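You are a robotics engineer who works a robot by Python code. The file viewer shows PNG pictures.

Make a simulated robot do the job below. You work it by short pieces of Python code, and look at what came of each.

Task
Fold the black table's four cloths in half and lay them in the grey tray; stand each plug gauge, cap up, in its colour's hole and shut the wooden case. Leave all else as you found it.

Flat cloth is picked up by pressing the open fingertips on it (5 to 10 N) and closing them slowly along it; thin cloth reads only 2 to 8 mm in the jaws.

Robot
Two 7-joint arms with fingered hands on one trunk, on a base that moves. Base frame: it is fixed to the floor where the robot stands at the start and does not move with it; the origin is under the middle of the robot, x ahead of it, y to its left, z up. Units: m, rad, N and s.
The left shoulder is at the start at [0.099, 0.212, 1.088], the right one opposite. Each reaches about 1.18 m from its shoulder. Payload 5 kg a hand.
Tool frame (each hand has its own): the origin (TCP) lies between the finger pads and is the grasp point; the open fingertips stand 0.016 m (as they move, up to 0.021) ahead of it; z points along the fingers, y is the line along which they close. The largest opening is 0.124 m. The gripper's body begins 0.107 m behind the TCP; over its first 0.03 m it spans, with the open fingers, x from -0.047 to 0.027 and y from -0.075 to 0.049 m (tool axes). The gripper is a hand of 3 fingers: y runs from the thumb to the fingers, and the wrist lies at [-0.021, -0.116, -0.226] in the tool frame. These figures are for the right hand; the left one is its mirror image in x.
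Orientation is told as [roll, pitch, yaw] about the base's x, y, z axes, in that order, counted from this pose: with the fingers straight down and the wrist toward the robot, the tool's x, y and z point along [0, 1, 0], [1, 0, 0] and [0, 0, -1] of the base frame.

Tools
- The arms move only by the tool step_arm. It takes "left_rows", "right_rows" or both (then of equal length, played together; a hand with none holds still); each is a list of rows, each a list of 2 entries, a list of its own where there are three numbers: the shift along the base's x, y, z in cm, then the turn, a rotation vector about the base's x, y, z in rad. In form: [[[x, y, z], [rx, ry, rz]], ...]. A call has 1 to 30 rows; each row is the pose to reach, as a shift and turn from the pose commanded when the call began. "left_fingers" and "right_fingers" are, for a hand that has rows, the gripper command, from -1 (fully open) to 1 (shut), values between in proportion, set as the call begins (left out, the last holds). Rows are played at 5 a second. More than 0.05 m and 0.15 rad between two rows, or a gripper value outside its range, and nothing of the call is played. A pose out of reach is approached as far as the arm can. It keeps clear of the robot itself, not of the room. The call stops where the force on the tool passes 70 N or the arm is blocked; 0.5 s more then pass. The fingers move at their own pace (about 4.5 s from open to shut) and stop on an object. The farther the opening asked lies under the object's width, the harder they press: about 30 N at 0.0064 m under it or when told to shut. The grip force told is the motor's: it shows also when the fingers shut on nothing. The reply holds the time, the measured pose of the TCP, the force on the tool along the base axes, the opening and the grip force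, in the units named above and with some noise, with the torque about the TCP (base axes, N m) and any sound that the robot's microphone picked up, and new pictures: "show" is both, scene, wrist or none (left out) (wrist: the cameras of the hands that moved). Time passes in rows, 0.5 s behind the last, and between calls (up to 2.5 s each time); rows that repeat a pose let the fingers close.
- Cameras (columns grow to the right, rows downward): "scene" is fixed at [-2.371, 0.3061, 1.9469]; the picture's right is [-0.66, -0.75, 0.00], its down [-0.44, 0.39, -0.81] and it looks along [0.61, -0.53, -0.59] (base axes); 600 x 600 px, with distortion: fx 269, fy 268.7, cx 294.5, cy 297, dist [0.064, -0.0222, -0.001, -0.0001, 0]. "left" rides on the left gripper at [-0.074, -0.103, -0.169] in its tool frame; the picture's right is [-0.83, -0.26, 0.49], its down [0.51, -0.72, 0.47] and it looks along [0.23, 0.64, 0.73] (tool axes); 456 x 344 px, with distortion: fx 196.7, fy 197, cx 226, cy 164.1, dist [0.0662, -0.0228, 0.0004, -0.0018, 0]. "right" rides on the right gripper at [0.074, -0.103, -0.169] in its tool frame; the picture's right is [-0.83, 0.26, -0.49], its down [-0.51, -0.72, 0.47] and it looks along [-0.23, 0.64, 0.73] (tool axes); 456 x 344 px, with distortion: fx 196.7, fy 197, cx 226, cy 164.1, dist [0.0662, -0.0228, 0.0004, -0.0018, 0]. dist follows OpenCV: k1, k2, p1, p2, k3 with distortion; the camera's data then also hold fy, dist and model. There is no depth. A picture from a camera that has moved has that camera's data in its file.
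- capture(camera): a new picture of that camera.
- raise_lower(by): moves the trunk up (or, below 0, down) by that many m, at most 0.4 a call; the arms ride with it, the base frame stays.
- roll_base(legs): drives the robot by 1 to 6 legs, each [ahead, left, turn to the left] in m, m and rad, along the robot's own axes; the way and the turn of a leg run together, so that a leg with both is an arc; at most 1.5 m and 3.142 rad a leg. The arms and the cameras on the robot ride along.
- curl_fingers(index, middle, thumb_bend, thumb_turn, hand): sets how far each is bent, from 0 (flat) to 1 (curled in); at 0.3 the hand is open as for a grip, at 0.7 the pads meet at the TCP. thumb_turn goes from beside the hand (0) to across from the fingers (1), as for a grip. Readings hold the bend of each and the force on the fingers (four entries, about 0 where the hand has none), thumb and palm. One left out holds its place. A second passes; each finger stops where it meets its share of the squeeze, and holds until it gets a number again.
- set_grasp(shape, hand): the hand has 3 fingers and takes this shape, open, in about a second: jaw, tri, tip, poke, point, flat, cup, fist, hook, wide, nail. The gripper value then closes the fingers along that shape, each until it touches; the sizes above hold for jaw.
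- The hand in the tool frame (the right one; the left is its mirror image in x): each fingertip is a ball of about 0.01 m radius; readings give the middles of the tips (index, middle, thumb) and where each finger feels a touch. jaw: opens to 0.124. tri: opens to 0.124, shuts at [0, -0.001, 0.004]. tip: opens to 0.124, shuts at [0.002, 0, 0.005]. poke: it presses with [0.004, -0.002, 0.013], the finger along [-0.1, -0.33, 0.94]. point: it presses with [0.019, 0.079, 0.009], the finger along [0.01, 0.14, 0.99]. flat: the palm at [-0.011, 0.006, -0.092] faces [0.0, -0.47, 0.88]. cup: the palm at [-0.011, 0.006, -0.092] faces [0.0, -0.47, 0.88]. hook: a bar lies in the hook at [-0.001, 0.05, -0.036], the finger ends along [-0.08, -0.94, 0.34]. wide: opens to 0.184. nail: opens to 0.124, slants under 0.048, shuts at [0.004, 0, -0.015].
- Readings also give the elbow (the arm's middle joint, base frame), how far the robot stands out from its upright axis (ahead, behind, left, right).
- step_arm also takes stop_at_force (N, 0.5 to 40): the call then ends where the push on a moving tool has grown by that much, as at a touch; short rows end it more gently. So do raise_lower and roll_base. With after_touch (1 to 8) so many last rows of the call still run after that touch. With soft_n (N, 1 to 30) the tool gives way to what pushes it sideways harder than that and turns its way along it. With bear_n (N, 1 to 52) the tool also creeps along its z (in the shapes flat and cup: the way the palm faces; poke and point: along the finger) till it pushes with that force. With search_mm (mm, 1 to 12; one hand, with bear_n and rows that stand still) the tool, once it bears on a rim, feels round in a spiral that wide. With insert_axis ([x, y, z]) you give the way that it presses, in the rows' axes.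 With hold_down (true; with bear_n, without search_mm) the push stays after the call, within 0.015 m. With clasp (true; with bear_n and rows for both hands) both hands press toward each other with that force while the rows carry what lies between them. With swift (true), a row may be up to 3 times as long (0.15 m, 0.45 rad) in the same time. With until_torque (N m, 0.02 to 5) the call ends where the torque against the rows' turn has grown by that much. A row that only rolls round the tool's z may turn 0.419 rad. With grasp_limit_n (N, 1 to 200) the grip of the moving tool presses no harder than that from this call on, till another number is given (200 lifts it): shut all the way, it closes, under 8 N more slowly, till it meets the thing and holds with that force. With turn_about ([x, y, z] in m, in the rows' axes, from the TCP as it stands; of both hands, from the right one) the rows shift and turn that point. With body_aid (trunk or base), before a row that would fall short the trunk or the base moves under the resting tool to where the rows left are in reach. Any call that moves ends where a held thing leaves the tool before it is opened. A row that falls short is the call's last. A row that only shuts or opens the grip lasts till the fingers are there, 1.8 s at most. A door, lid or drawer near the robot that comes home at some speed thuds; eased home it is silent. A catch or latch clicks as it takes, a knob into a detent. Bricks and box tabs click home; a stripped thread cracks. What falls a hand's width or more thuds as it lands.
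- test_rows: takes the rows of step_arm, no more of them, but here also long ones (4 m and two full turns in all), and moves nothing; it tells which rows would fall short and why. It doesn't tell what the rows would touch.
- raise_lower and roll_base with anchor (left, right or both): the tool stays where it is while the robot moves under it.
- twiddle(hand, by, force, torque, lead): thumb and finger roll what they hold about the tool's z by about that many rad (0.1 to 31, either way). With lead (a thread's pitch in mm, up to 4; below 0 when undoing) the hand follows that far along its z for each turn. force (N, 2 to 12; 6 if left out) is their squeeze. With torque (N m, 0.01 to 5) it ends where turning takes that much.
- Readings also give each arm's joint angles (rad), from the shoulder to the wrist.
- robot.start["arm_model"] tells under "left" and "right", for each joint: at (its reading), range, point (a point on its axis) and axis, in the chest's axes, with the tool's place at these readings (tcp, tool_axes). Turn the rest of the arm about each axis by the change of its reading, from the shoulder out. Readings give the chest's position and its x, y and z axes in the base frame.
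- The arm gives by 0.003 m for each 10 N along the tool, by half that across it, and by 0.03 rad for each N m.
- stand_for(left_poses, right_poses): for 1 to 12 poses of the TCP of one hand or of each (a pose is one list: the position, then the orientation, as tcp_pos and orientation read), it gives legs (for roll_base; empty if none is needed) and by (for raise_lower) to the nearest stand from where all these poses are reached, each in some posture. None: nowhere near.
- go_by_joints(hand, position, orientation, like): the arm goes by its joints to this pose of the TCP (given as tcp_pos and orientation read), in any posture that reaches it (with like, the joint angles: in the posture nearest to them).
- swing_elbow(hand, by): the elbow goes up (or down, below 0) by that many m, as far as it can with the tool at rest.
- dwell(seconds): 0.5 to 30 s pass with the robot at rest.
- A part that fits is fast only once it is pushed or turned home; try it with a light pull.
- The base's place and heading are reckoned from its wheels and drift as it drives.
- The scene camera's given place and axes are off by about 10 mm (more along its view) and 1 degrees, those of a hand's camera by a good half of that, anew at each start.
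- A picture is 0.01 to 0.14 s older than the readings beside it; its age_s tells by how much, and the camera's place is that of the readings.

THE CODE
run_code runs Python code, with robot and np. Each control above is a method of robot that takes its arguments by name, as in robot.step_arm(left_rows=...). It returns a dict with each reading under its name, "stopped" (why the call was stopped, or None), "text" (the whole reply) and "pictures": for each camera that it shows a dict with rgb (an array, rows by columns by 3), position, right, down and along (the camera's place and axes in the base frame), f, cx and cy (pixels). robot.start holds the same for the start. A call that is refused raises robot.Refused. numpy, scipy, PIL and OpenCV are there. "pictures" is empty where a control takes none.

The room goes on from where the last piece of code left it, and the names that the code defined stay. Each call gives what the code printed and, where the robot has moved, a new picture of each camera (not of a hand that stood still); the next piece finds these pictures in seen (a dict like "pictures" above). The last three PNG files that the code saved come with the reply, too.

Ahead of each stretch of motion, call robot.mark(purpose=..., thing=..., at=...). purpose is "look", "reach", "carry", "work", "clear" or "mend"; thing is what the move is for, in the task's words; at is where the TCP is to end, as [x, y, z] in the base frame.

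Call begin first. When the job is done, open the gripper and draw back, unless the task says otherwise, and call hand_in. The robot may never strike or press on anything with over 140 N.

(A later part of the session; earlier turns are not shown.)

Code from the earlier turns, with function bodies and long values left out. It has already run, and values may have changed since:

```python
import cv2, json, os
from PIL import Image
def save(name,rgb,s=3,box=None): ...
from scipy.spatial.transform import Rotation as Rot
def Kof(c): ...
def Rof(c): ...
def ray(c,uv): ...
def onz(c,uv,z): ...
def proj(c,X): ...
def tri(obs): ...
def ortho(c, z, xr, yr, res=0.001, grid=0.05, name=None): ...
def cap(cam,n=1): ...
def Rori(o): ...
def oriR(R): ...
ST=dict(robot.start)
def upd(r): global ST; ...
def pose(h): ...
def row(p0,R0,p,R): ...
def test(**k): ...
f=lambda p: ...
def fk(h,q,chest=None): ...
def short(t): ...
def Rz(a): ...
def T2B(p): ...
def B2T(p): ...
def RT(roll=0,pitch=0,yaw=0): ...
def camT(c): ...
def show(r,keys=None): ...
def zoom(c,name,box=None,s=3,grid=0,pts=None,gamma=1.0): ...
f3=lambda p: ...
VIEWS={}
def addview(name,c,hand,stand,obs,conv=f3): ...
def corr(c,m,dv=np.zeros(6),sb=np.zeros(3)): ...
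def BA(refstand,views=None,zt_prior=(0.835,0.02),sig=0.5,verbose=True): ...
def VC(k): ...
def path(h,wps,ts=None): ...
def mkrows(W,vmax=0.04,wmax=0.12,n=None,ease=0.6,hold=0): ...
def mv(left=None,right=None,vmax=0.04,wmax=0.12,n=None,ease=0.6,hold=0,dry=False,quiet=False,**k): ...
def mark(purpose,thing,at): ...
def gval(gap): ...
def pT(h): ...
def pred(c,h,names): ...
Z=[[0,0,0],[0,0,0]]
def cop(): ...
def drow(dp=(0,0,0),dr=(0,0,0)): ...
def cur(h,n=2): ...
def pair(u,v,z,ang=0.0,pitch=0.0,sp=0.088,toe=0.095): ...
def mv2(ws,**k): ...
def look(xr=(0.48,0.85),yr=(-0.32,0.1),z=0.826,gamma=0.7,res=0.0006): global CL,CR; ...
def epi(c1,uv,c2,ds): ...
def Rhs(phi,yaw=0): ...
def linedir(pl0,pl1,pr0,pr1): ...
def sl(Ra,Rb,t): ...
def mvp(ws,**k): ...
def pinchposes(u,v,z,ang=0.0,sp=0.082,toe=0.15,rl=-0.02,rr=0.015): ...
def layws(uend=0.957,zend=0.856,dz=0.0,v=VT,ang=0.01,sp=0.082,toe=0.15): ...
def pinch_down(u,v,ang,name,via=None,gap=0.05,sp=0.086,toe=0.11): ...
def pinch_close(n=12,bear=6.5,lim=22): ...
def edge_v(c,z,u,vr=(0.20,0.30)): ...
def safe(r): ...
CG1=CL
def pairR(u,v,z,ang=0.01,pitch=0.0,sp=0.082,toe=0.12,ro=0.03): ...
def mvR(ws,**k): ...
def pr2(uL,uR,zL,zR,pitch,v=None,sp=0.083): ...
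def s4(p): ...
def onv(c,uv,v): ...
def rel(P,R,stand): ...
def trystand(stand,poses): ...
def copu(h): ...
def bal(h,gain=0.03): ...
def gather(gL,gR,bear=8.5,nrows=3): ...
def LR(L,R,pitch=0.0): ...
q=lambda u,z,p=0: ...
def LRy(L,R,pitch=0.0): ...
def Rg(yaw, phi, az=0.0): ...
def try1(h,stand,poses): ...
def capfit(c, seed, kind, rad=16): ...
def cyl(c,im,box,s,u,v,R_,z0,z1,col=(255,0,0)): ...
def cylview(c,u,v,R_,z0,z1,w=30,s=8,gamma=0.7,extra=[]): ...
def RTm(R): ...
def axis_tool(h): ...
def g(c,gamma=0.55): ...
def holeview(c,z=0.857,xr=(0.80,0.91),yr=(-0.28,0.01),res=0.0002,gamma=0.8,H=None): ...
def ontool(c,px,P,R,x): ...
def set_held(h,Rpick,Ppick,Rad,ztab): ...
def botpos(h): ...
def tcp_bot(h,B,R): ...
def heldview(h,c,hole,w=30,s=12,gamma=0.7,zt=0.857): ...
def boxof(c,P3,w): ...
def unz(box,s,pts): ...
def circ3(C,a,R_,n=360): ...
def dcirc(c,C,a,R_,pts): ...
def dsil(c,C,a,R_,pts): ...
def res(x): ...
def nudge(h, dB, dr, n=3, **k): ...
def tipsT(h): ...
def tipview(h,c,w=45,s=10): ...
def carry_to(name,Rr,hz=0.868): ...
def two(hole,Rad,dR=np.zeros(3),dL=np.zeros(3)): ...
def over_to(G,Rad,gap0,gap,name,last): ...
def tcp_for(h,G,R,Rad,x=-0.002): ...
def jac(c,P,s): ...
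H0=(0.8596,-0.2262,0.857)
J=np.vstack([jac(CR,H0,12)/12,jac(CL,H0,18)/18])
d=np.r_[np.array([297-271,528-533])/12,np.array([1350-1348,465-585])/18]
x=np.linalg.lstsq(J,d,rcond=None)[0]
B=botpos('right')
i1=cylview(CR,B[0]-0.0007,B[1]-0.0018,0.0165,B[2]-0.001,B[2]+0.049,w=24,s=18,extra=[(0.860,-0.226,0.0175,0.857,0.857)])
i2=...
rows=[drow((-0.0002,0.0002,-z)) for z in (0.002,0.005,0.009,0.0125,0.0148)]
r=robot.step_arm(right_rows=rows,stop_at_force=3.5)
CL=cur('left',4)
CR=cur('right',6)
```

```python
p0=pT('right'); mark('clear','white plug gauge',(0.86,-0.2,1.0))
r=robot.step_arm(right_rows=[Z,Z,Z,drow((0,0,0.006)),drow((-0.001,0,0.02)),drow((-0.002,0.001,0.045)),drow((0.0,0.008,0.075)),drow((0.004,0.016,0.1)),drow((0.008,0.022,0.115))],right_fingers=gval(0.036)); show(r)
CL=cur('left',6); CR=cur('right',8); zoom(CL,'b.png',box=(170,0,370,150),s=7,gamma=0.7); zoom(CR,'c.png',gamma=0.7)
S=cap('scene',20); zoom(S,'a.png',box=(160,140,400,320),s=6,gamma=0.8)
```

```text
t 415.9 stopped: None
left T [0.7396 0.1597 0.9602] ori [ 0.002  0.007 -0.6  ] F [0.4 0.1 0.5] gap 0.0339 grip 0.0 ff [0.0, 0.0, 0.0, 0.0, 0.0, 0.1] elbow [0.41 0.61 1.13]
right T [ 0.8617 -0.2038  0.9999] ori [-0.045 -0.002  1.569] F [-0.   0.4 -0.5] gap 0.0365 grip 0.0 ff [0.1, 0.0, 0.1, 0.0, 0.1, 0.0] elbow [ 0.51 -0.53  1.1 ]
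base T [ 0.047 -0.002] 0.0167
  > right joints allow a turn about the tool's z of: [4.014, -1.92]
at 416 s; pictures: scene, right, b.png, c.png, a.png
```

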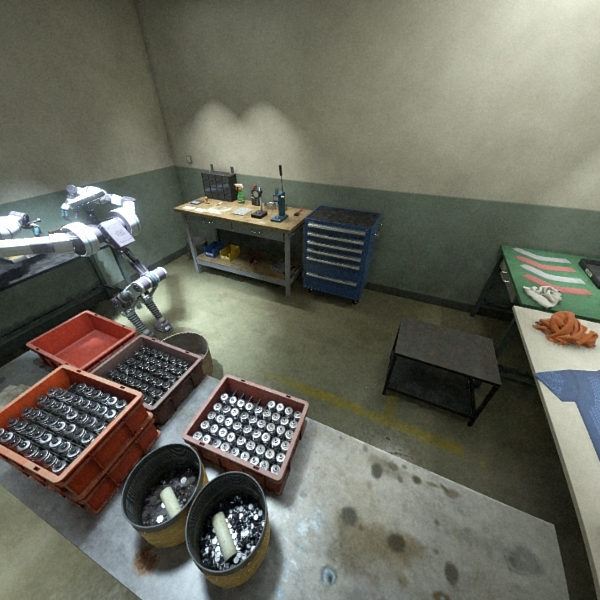

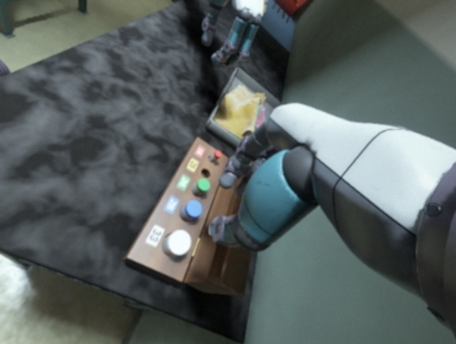

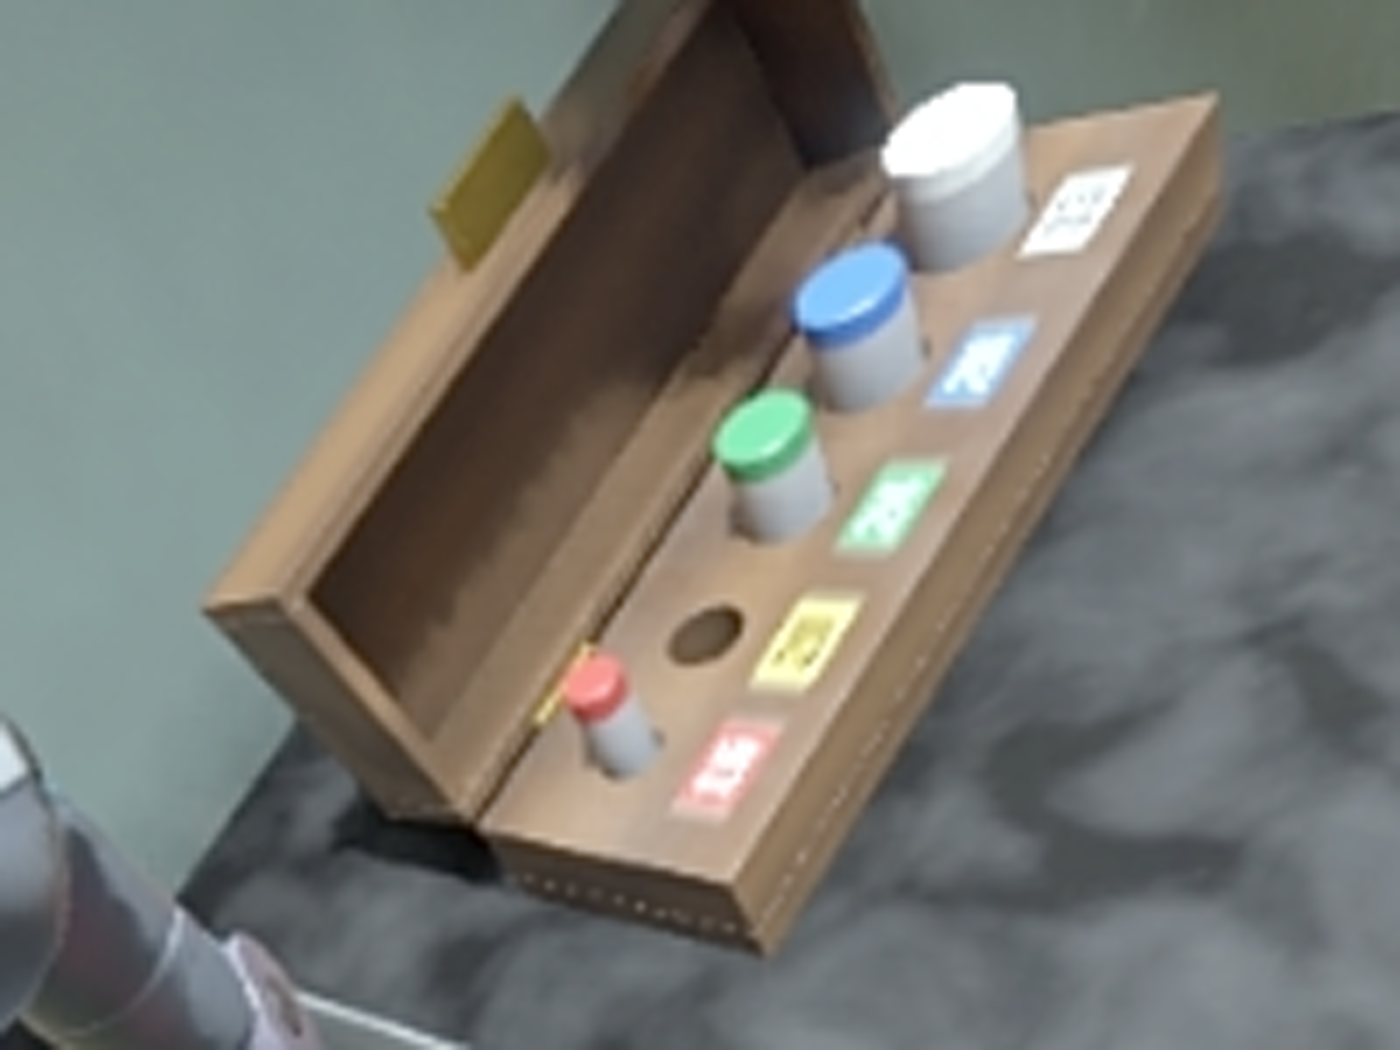

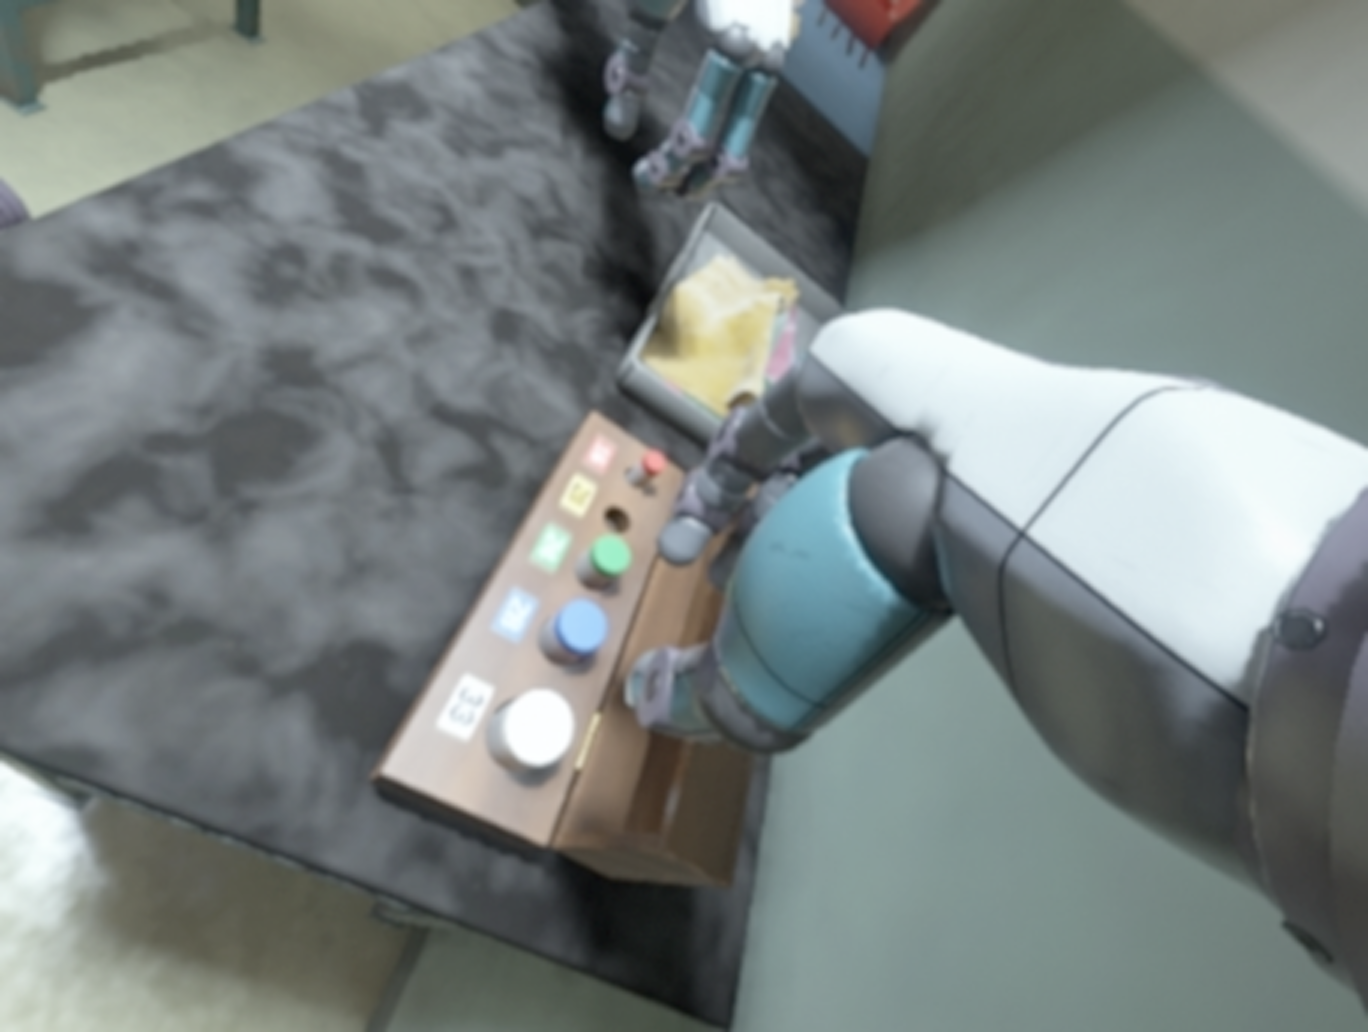

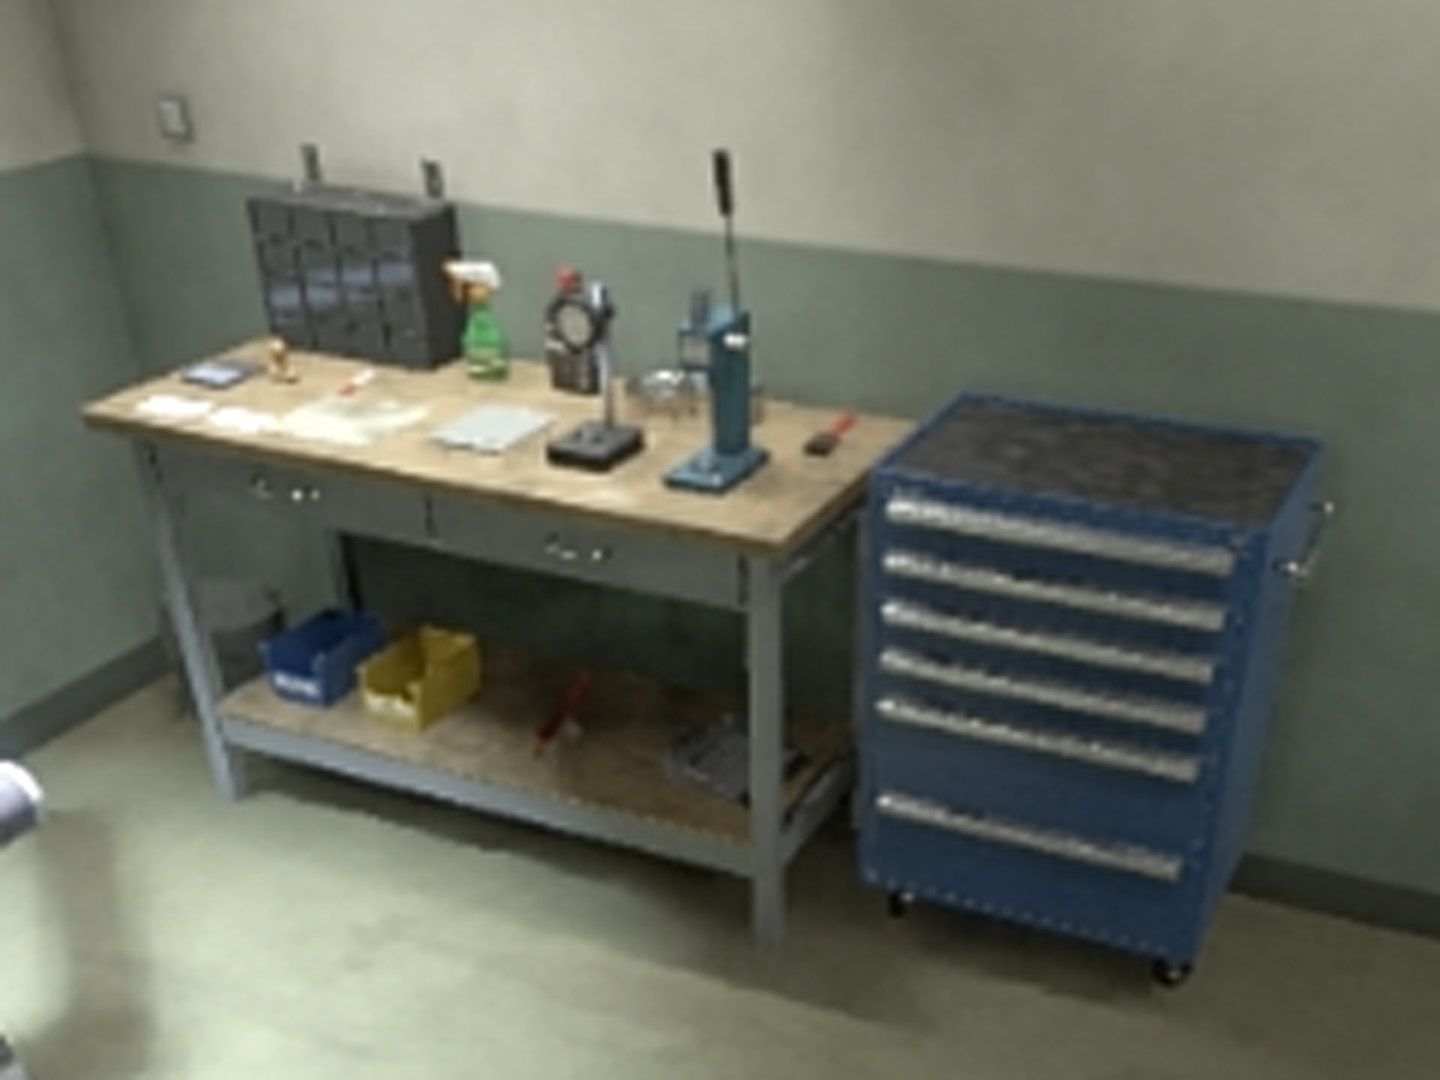

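```python
S=cap('scene',30)
a=zoom(S,None,box=(180,185,240,225),s=14,gamma=1.1); b=zoom(S,None,box=(240,185,300,225),s=14,gamma=1.1)
Image.fromarray(np.hstack([a,b])).save('a.png')
zoom(S,'b.png',box=(370,230,600,440),s=6,gamma=0.75)
zoom(S,'c.png',box=(0,230,400,600),s=3,gamma=0.7)
```

```text
at 416 s; pictures: a.png, b.png, c.png
```

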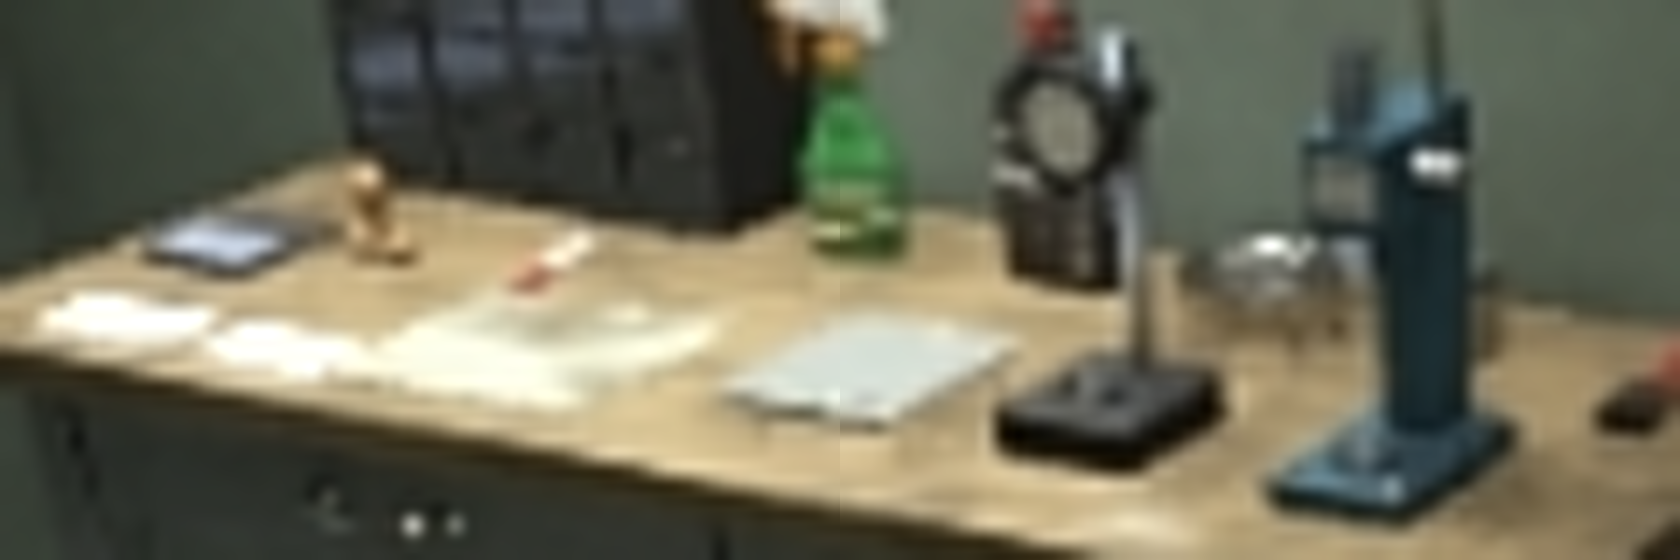

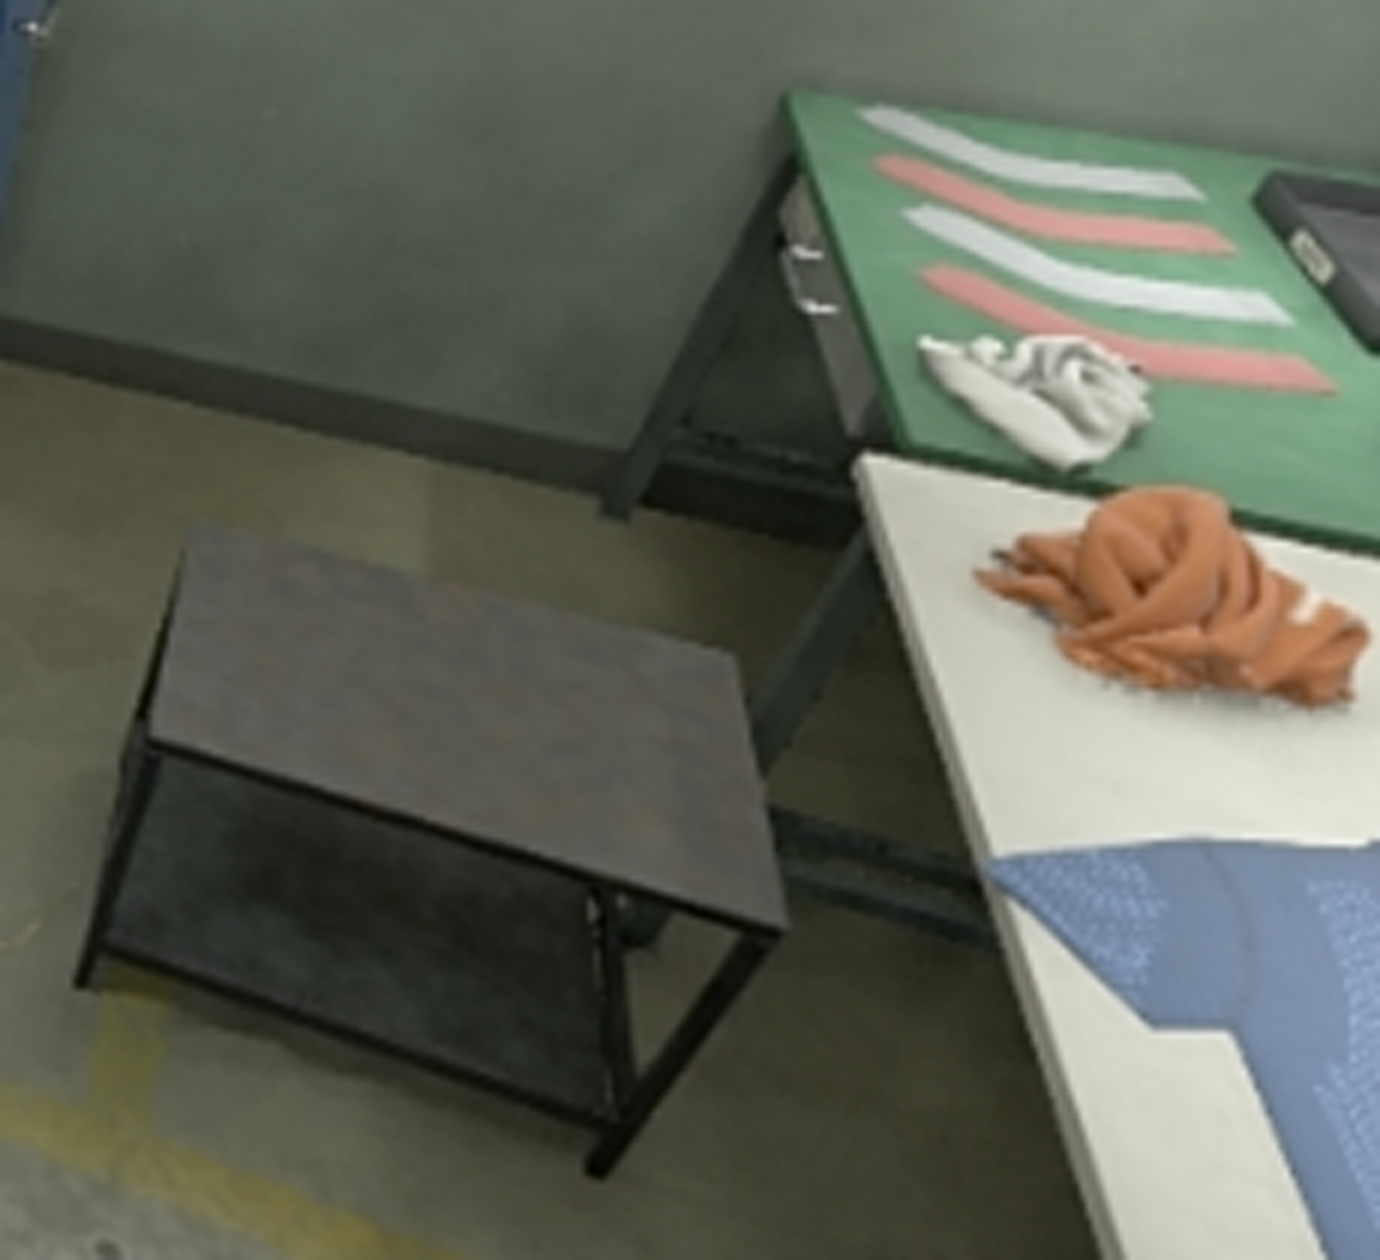

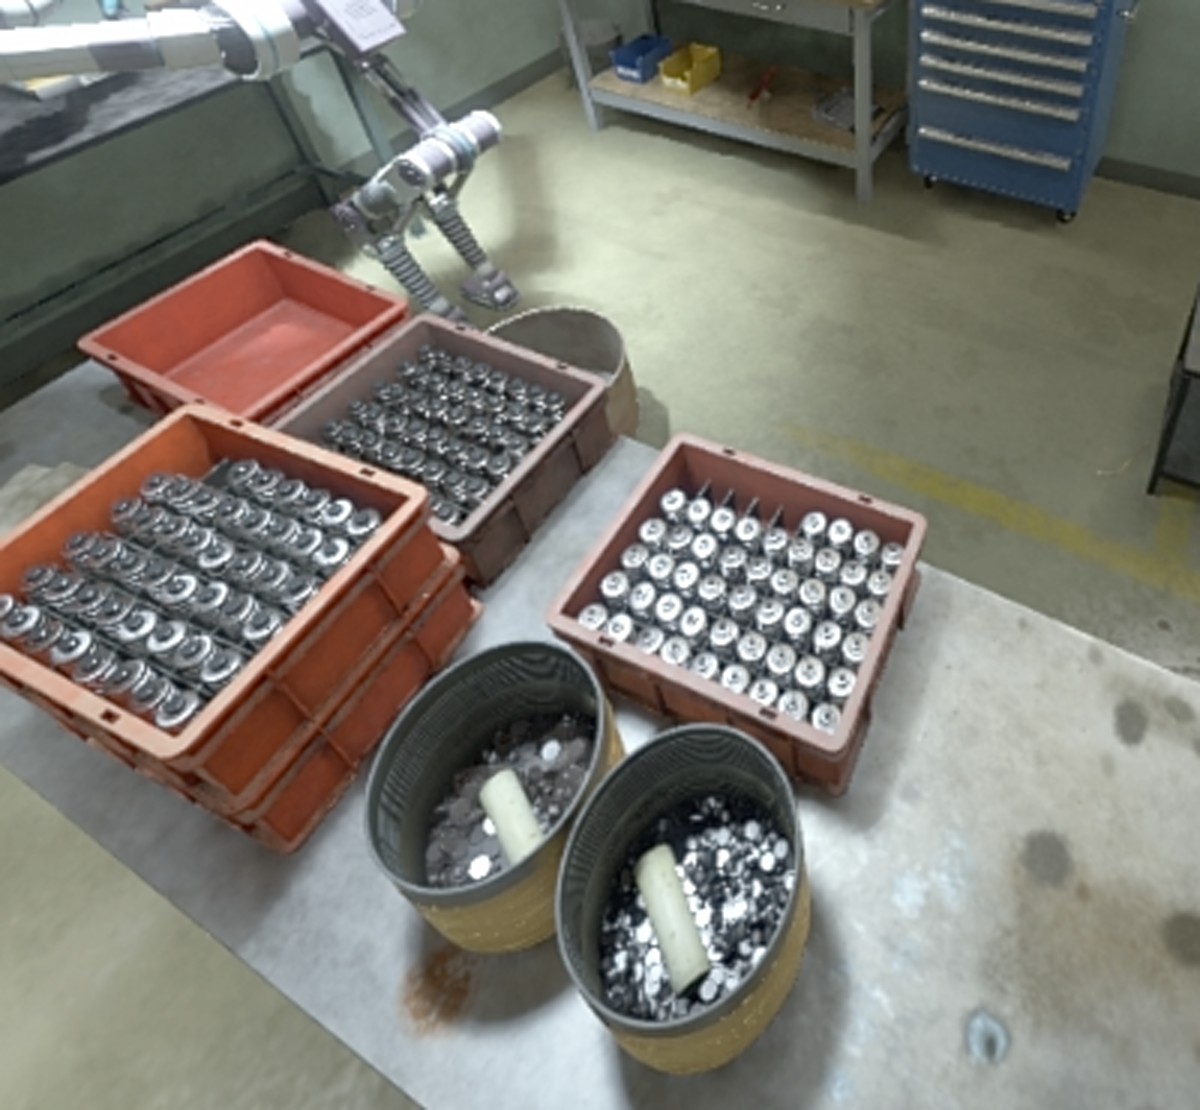

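```python
from matplotlib.path import Path as MP
```

```text
Traceback (most recent call last):
  File "code179", line 1, in <module>
    from matplotlib.path import Path as MP
ModuleNotFoundError: No module named 'matplotlib'
at 416 s; pictures: none, as the robot has not moved
```

```python
print(type(VIEWS), type(VIEWS[0]) if isinstance(VIEWS,list) else list(VIEWS)[:6])
def rgbof(v):
    if isinstance(v,dict) and 'rgb' in v: return v['rgb']
    if isinstance(v,dict):
        for x in v.values():
            y=rgbof(x)
            if y is not None: return y
    if isinstance(v,(list,tuple)):
        for x in v:
            y=rgbof(x)
            if y is not None: return y
    return None
ims=[rgbof(v) for v in (VIEWS if isinstance(VIEWS,list) else VIEWS.values())]+[robot.start['pictures'][k]['rgb'] for k in('left','right')]+[CG1['rgb']]
ims=[(255*(np.asarray(i)/255.)**0.65).astype(np.uint8) for i in ims if i is not None]
while len(ims)%3: ims.append(np.zeros_like(ims[0]))
Image.fromarray(np.vstack([np.hstack(ims[i:i+3]) for i in range(0,len(ims),3)])).save('a.png')
mask=np.zeros((344,456),np.uint8); cv2.fillPoly(mask,[(np.array([(0,340),(420,280),(520,320),(630,410),(710,570),(745,720),(640,830),(560,840),(300,690),(0,1030)])/3).astype(np.int32)],1)
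p,R=pose('left'); Rt=RTm(R); pt=B2T(p)
rel_={k:Rt.T@np.array(CL[k]) for k in('right','down','along')}; relp=Rt.T@(np.array(CL['position'])-pt)
def simcam(P,R):
    Q=RTm(R); d=dict(CL); d['position']=np.array(P)+Q@relp
    for k in rel_: d[k]=Q@rel_[k]
    return d
gu,gv=np.meshgrid(np.arange(0.45,1.04,0.05),np.arange(0.85,2.3,0.05)); G3=np.stack([gu.ravel(),gv.ravel(),np.full(gu.size,0.8)],1)
out=[]
for P in[(0.6,0.55,1.1),(0.55,0.7,1.15)]:
  for yaw in np.arange(0.4,2.3,0.3):
    for pit in(0,-0.3,-0.6):
      for rol in(0,0.3,0.6):
        R=RT(rol,pit,yaw); c=simcam(P,R); z=(G3-c['position'])@c['along']; uv=proj(c,G3)
        ok=(z/np.linalg.norm(G3-c['position'],axis=1)>0.55)&(uv[:,0]>2)&(uv[:,0]<453)&(uv[:,1]>2)&(uv[:,1]<341)
        ok[ok]&=mask[uv[ok,1].astype(int),uv[ok,0].astype(int)]==0
        ang=np.linalg.norm(Rot.from_matrix(R@pose('left')[1].T).as_rotvec())
        out.append((round(ok.mean(),2),round(ang,2),P,round(yaw,1),pit,rol))
out.sort(key=lambda t:-(t[0]-0.15*t[1])); print(out[:12])
```

```text
<class 'dict'> ['L0', 'R0', 'L1', 'R1', 'L2', 'R2']
[(np.float64(0.99), np.float64(1.79), (0.55, 0.7, 1.15), np.float64(1.0), -0.3, 0.6), (np.float64(1.0), np.float64(1.92), (0.6, 0.55, 1.1), np.float64(1.0), -0.6, 0.6), (np.float64(0.99), np.float64(1.98), (0.55, 0.7, 1.15), np.float64(1.3), -0.3, 0.3), (np.float64(0.98), np.float64(1.92), (0.55, 0.7, 1.15), np.float64(1.3), 0, 0.3), (np.float64(1.0), np.float64(2.06), (0.6, 0.55, 1.1), np.float64(1.3), -0.6, 0.3), (np.float64(0.99), np.float64(2.06), (0.6, 0.55, 1.1), np.float64(1.3), -0.3, 0.6), (np.float64(1.0), np.float64(2.25), (0.6, 0.55, 1.1), np.float64(1.6), -0.6, 0), (np.float64(0.95), np.float64(1.92), (0.55, 0.7, 1.15), np.float64(1.0), -0.6, 0.6), (np.float64(0.91), np.float64(1.66), (0.55, 0.7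, 1.15), np.float64(0.7), -0.6, 0.6), (np.float64(0.99), np.float64(2.21), (0.6, 0.55, 1.1), np.float64(1.6), -0.3, 0), (np.float64(0.95), np.float64(1.98), (0.6, 0.55, 1.1), np.float64(1.3), -0.3, 0.3), (np.float64(0.98), np.float64(2.18), (0.6, 0.55, 1.1), np.float64(1.3), -0.6, 0.6)]
at 416 s; pictures: a.png
```

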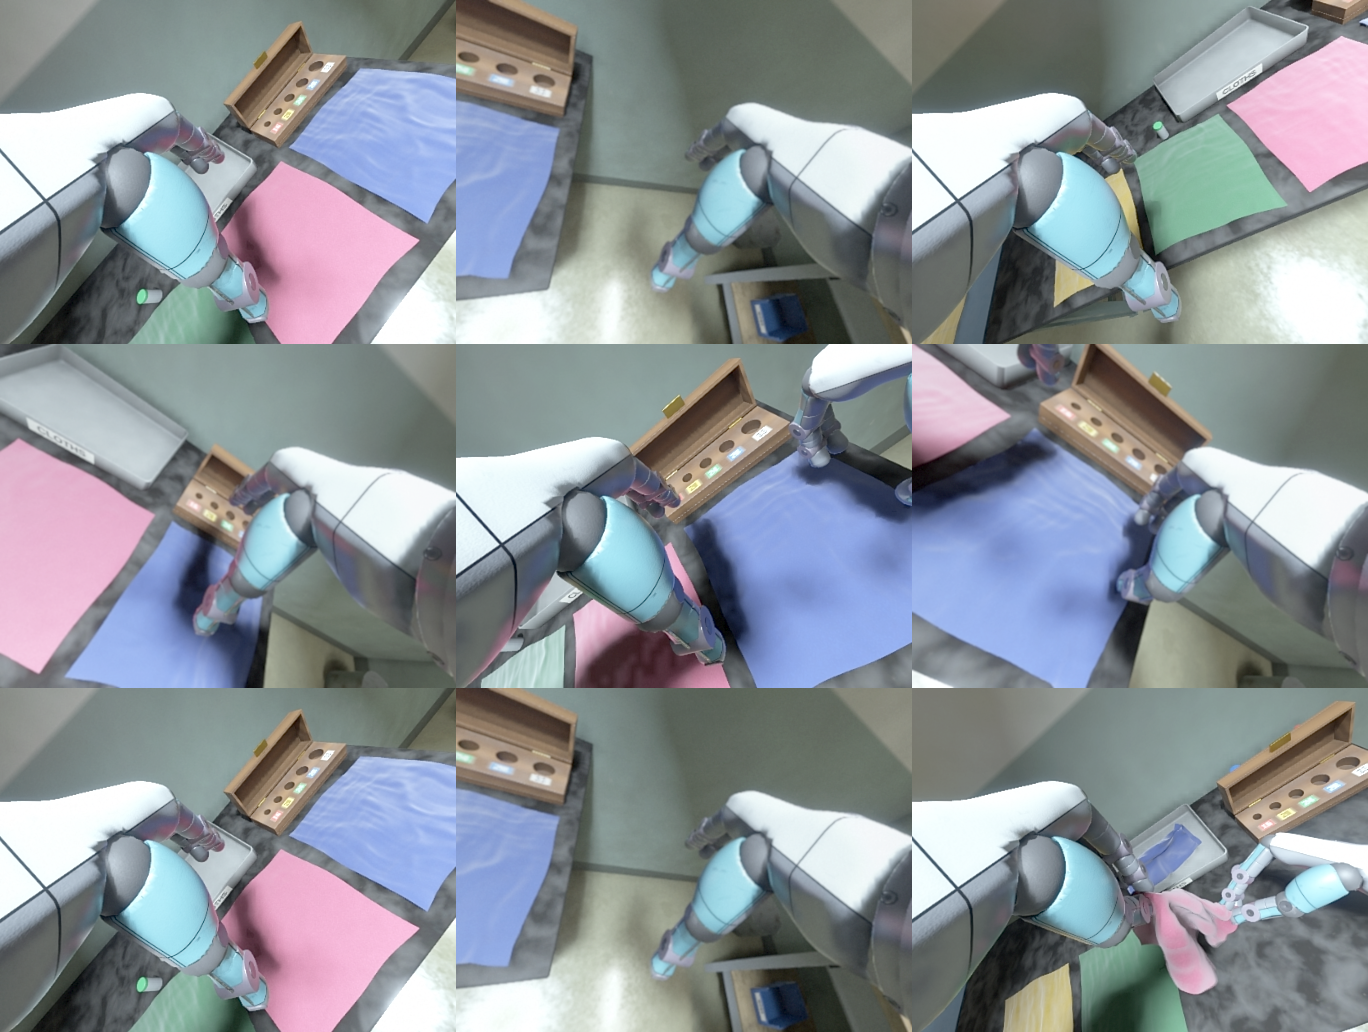

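```python
print(pT('left'), pT('right'))
```

```text
[0.73958567 0.15970026 0.9602    ] [ 0.86171946 -0.20377005  0.9999    ]
at 416 s; pictures: none, as the robot has not moved
```

```python
cs=cap('scene',4); cl=cur('left',3); cr=cur('right',3)
zoom(cs,'s.png',None,2,gamma=0.8); zoom(cl,'l.png',None,3,gamma=0.6); zoom(cr,'r.png',None,3,gamma=0.6)
```

```text
at 416 s; pictures: s.png, l.png, r.png
```

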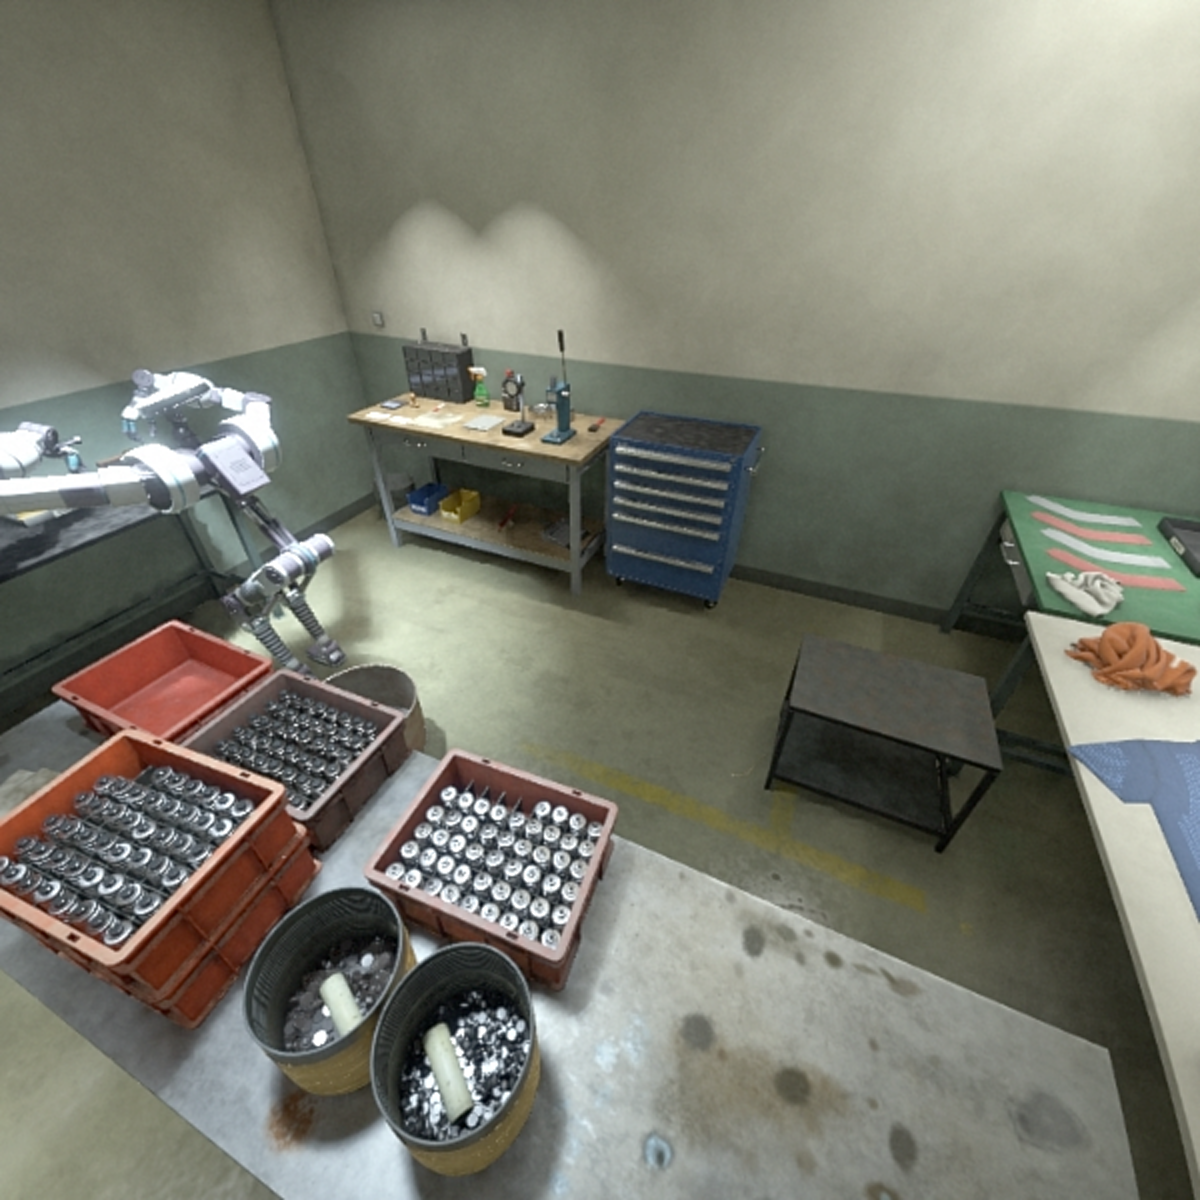

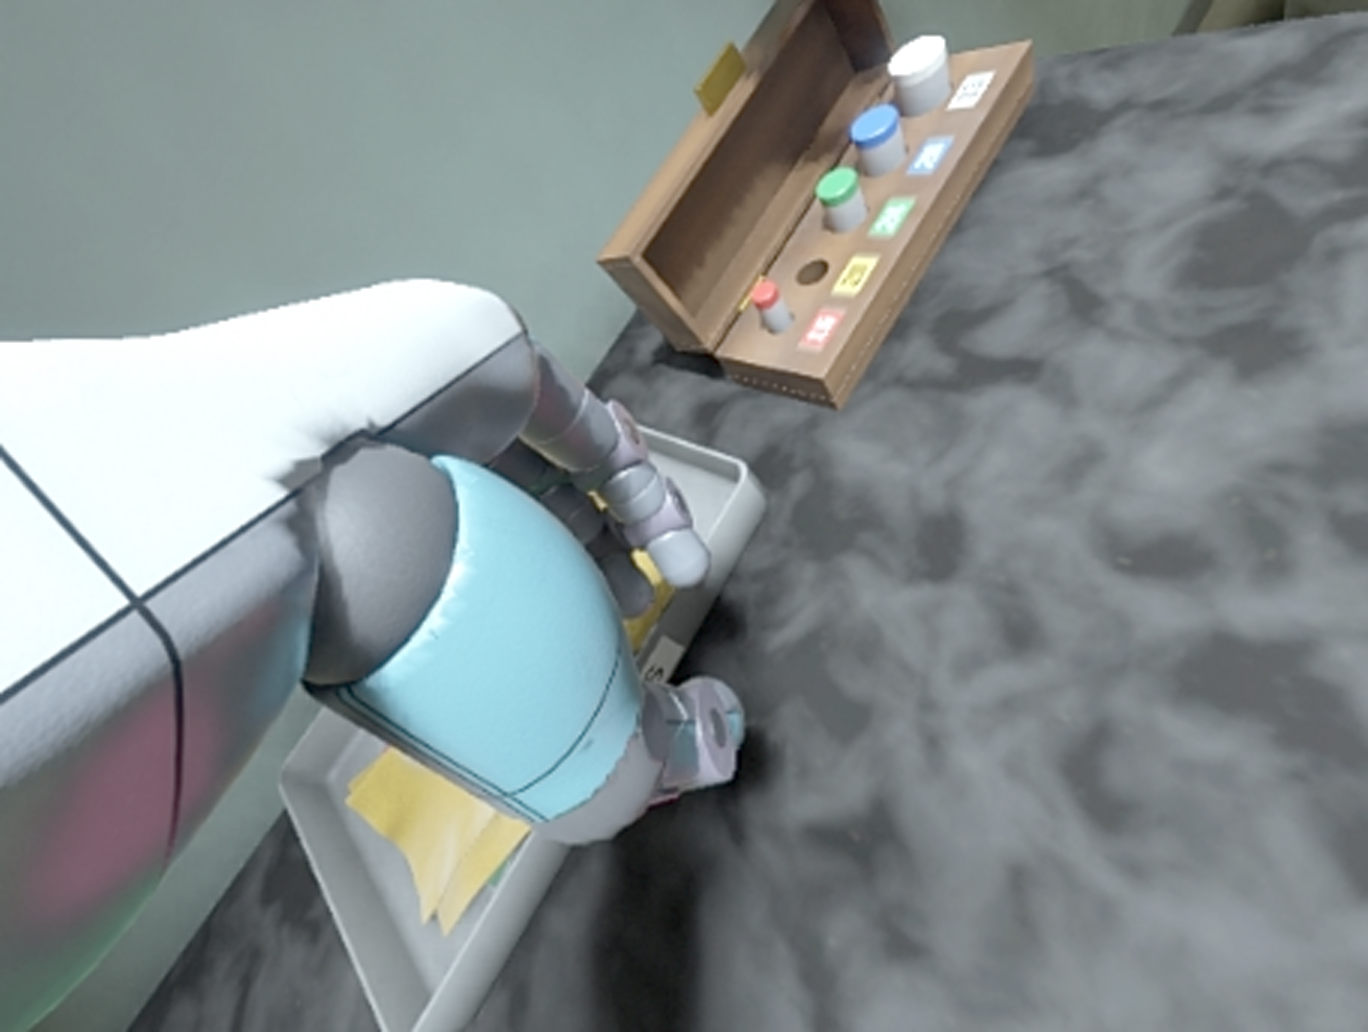

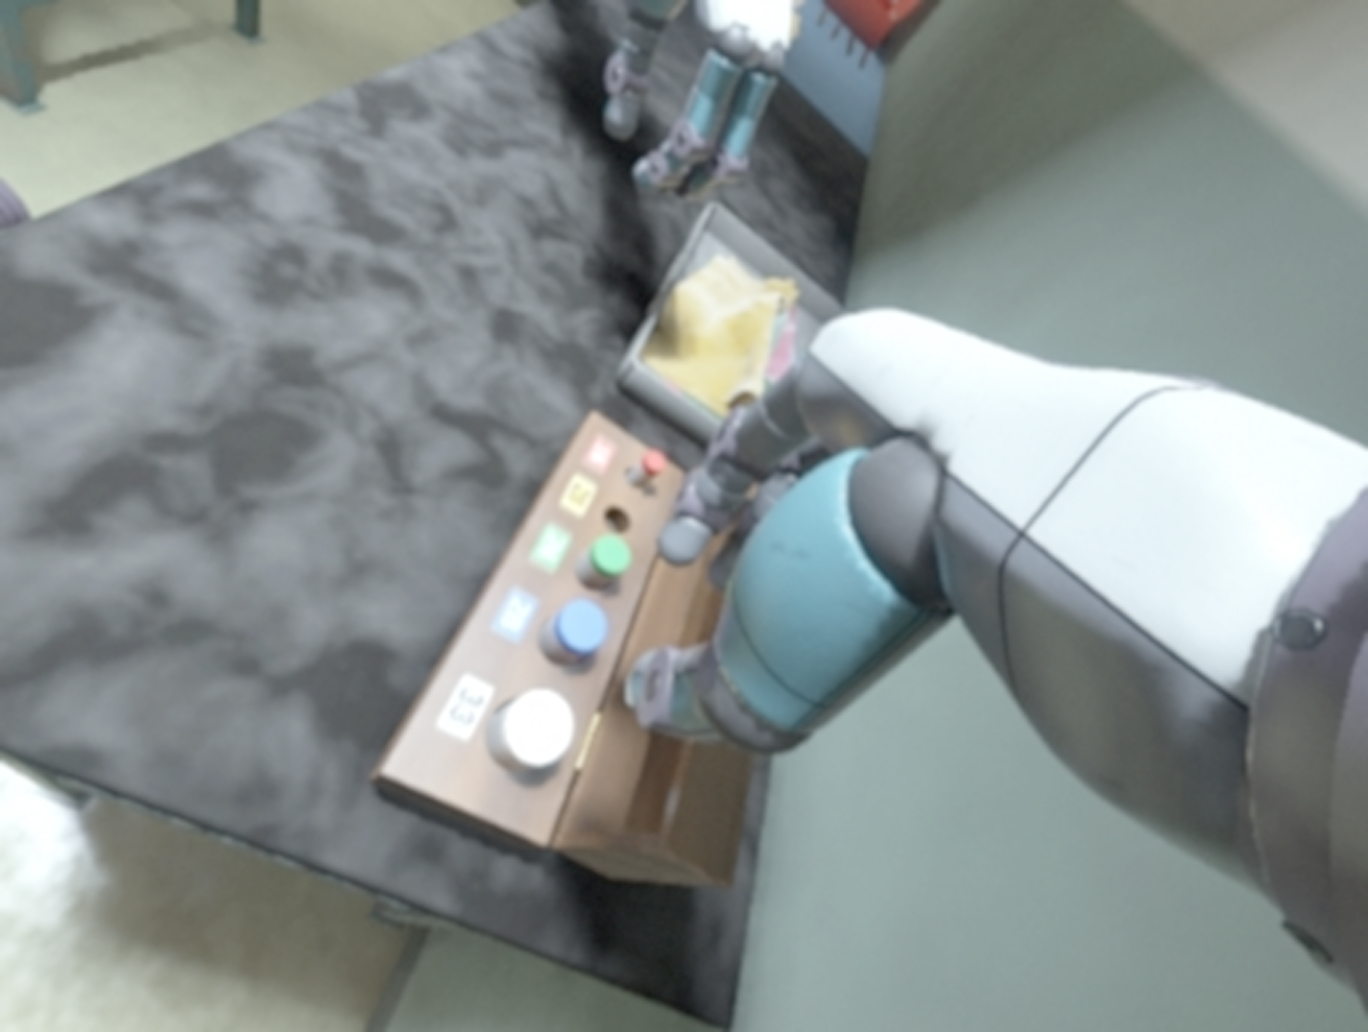

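```python
HU,HZ=0.894,0.857
def lidpt(a,e1,e2,v,hu=None,hz=None):
    hu=HU if hu is None else hu; hz=HZ if hz is None else hz
    return np.array([hu-np.cos(a)*e1+np.sin(a)*e2, v, hz+np.sin(a)*e1+np.cos(a)*e2])
def lidedges(a,L=0.087,D=0.040,v0=-0.006,v1=-0.267,tab=(0.015,0.107,-0.117,-0.157)):
    E=[]
    P=lambda e1,e2,v: lidpt(a,e1,e2,v)
    for v in (v0,v1):
        q=[P(0,0,v),P(L,0,v),P(L,D,v),P(0,D,v)]
        E+=[(q[i],q[(i+1)%4]) for i in range(4)]
    for e in ((0,0),(L,0),(L,D),(0,D)): E.append((P(*e,v0),P(*e,v1)))
    q=[P(L,tab[0],tab[2]),P(tab[1],tab[0],tab[2]),P(tab[1],tab[0],tab[3]),P(L,tab[0],tab[3])]
    E+=[(q[i],q[(i+1)%4]) for i in range(4)]
    b=[np.array(x) for x in [(0.808,v0,0.857),(0.893,v0,0.857),(0.893,v1,0.857),(0.808,v1,0.857)]]
    E+=[(b[i],b[(i+1)%4]) for i in range(4)]
    E+=[(x,x-np.array([0,0,0.033])) for x in b]
    return E
def over(c,E,box,s,name,gamma=0.6):
    im=zoom(c,None,box,s,grid=20,gamma=gamma); x0,y0=box[:2]
    for A,B in E:
        P=np.linspace(A,B,12); uv=proj(c,P)
        if (uv<-1e3).any(): continue
        q=np.round(((uv-[x0,y0]+.5)*s-.5)).astype(np.int32)
        cv2.polylines(im,[q],False,(255,0,0),1,cv2.LINE_AA)
    if name: Image.fromarray(im).save(name)
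    return im
E=lidedges(np.radians(100))
over(cl,E,(185,0,355,145),7,'a.png'); over(cr,E,(110,125,280,310),6,'b.png')
zoom(cl,'c.png',(215,0,285,60),14,grid=10,gamma=0.6)
print(ST['right_fingertips'], ST['right_opening'] if 'right_opening' in ST else list(ST.keys()))
```

```text
[[0.0087, 0.0269, 0.0059], [-0.0158, 0.028, 0.0048], [0.0005, -0.0287, 0.0034]] ['stopped', 'text', 't', 'left_tcp_pos', 'left_orientation', 'left_ft_force', 'left_moment', 'left_finger_gap', 'left_gripper_force', 'left_shape', 'left_bend', 'left_finger forces', 'left_fingertips', 'left_joint angles', 'left_elbow', 'right_tcp_pos', 'right_orientation', 'right_ft_force', 'right_moment', 'right_finger_gap', 'right_gripper_force', 'right_shape', 'right_bend', 'right_finger forces', 'right_fingertips', 'right_joint angles', 'right_elbow', 'trunk travel left (down, up)', 'robot x, y, heading', 'stands out', 'chest position', 'chest axes', 'pictures', 'arm_model', "right joints allow a turn about the tool's z of", "left joints allow a turn about the tool's z of", 'left_mean force', 'left_touch', 'right_mean force', 'right_touch', 'stopped in row 4 (left hand)', 'stopped in row 8 (left hand)', 'stopped in row 9 (right hand)', 'stopped in row 10 (left hand)', 'stopped in row 4 (right hand)']
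at 416 s; pictures: a.png, b.png, c.png
```

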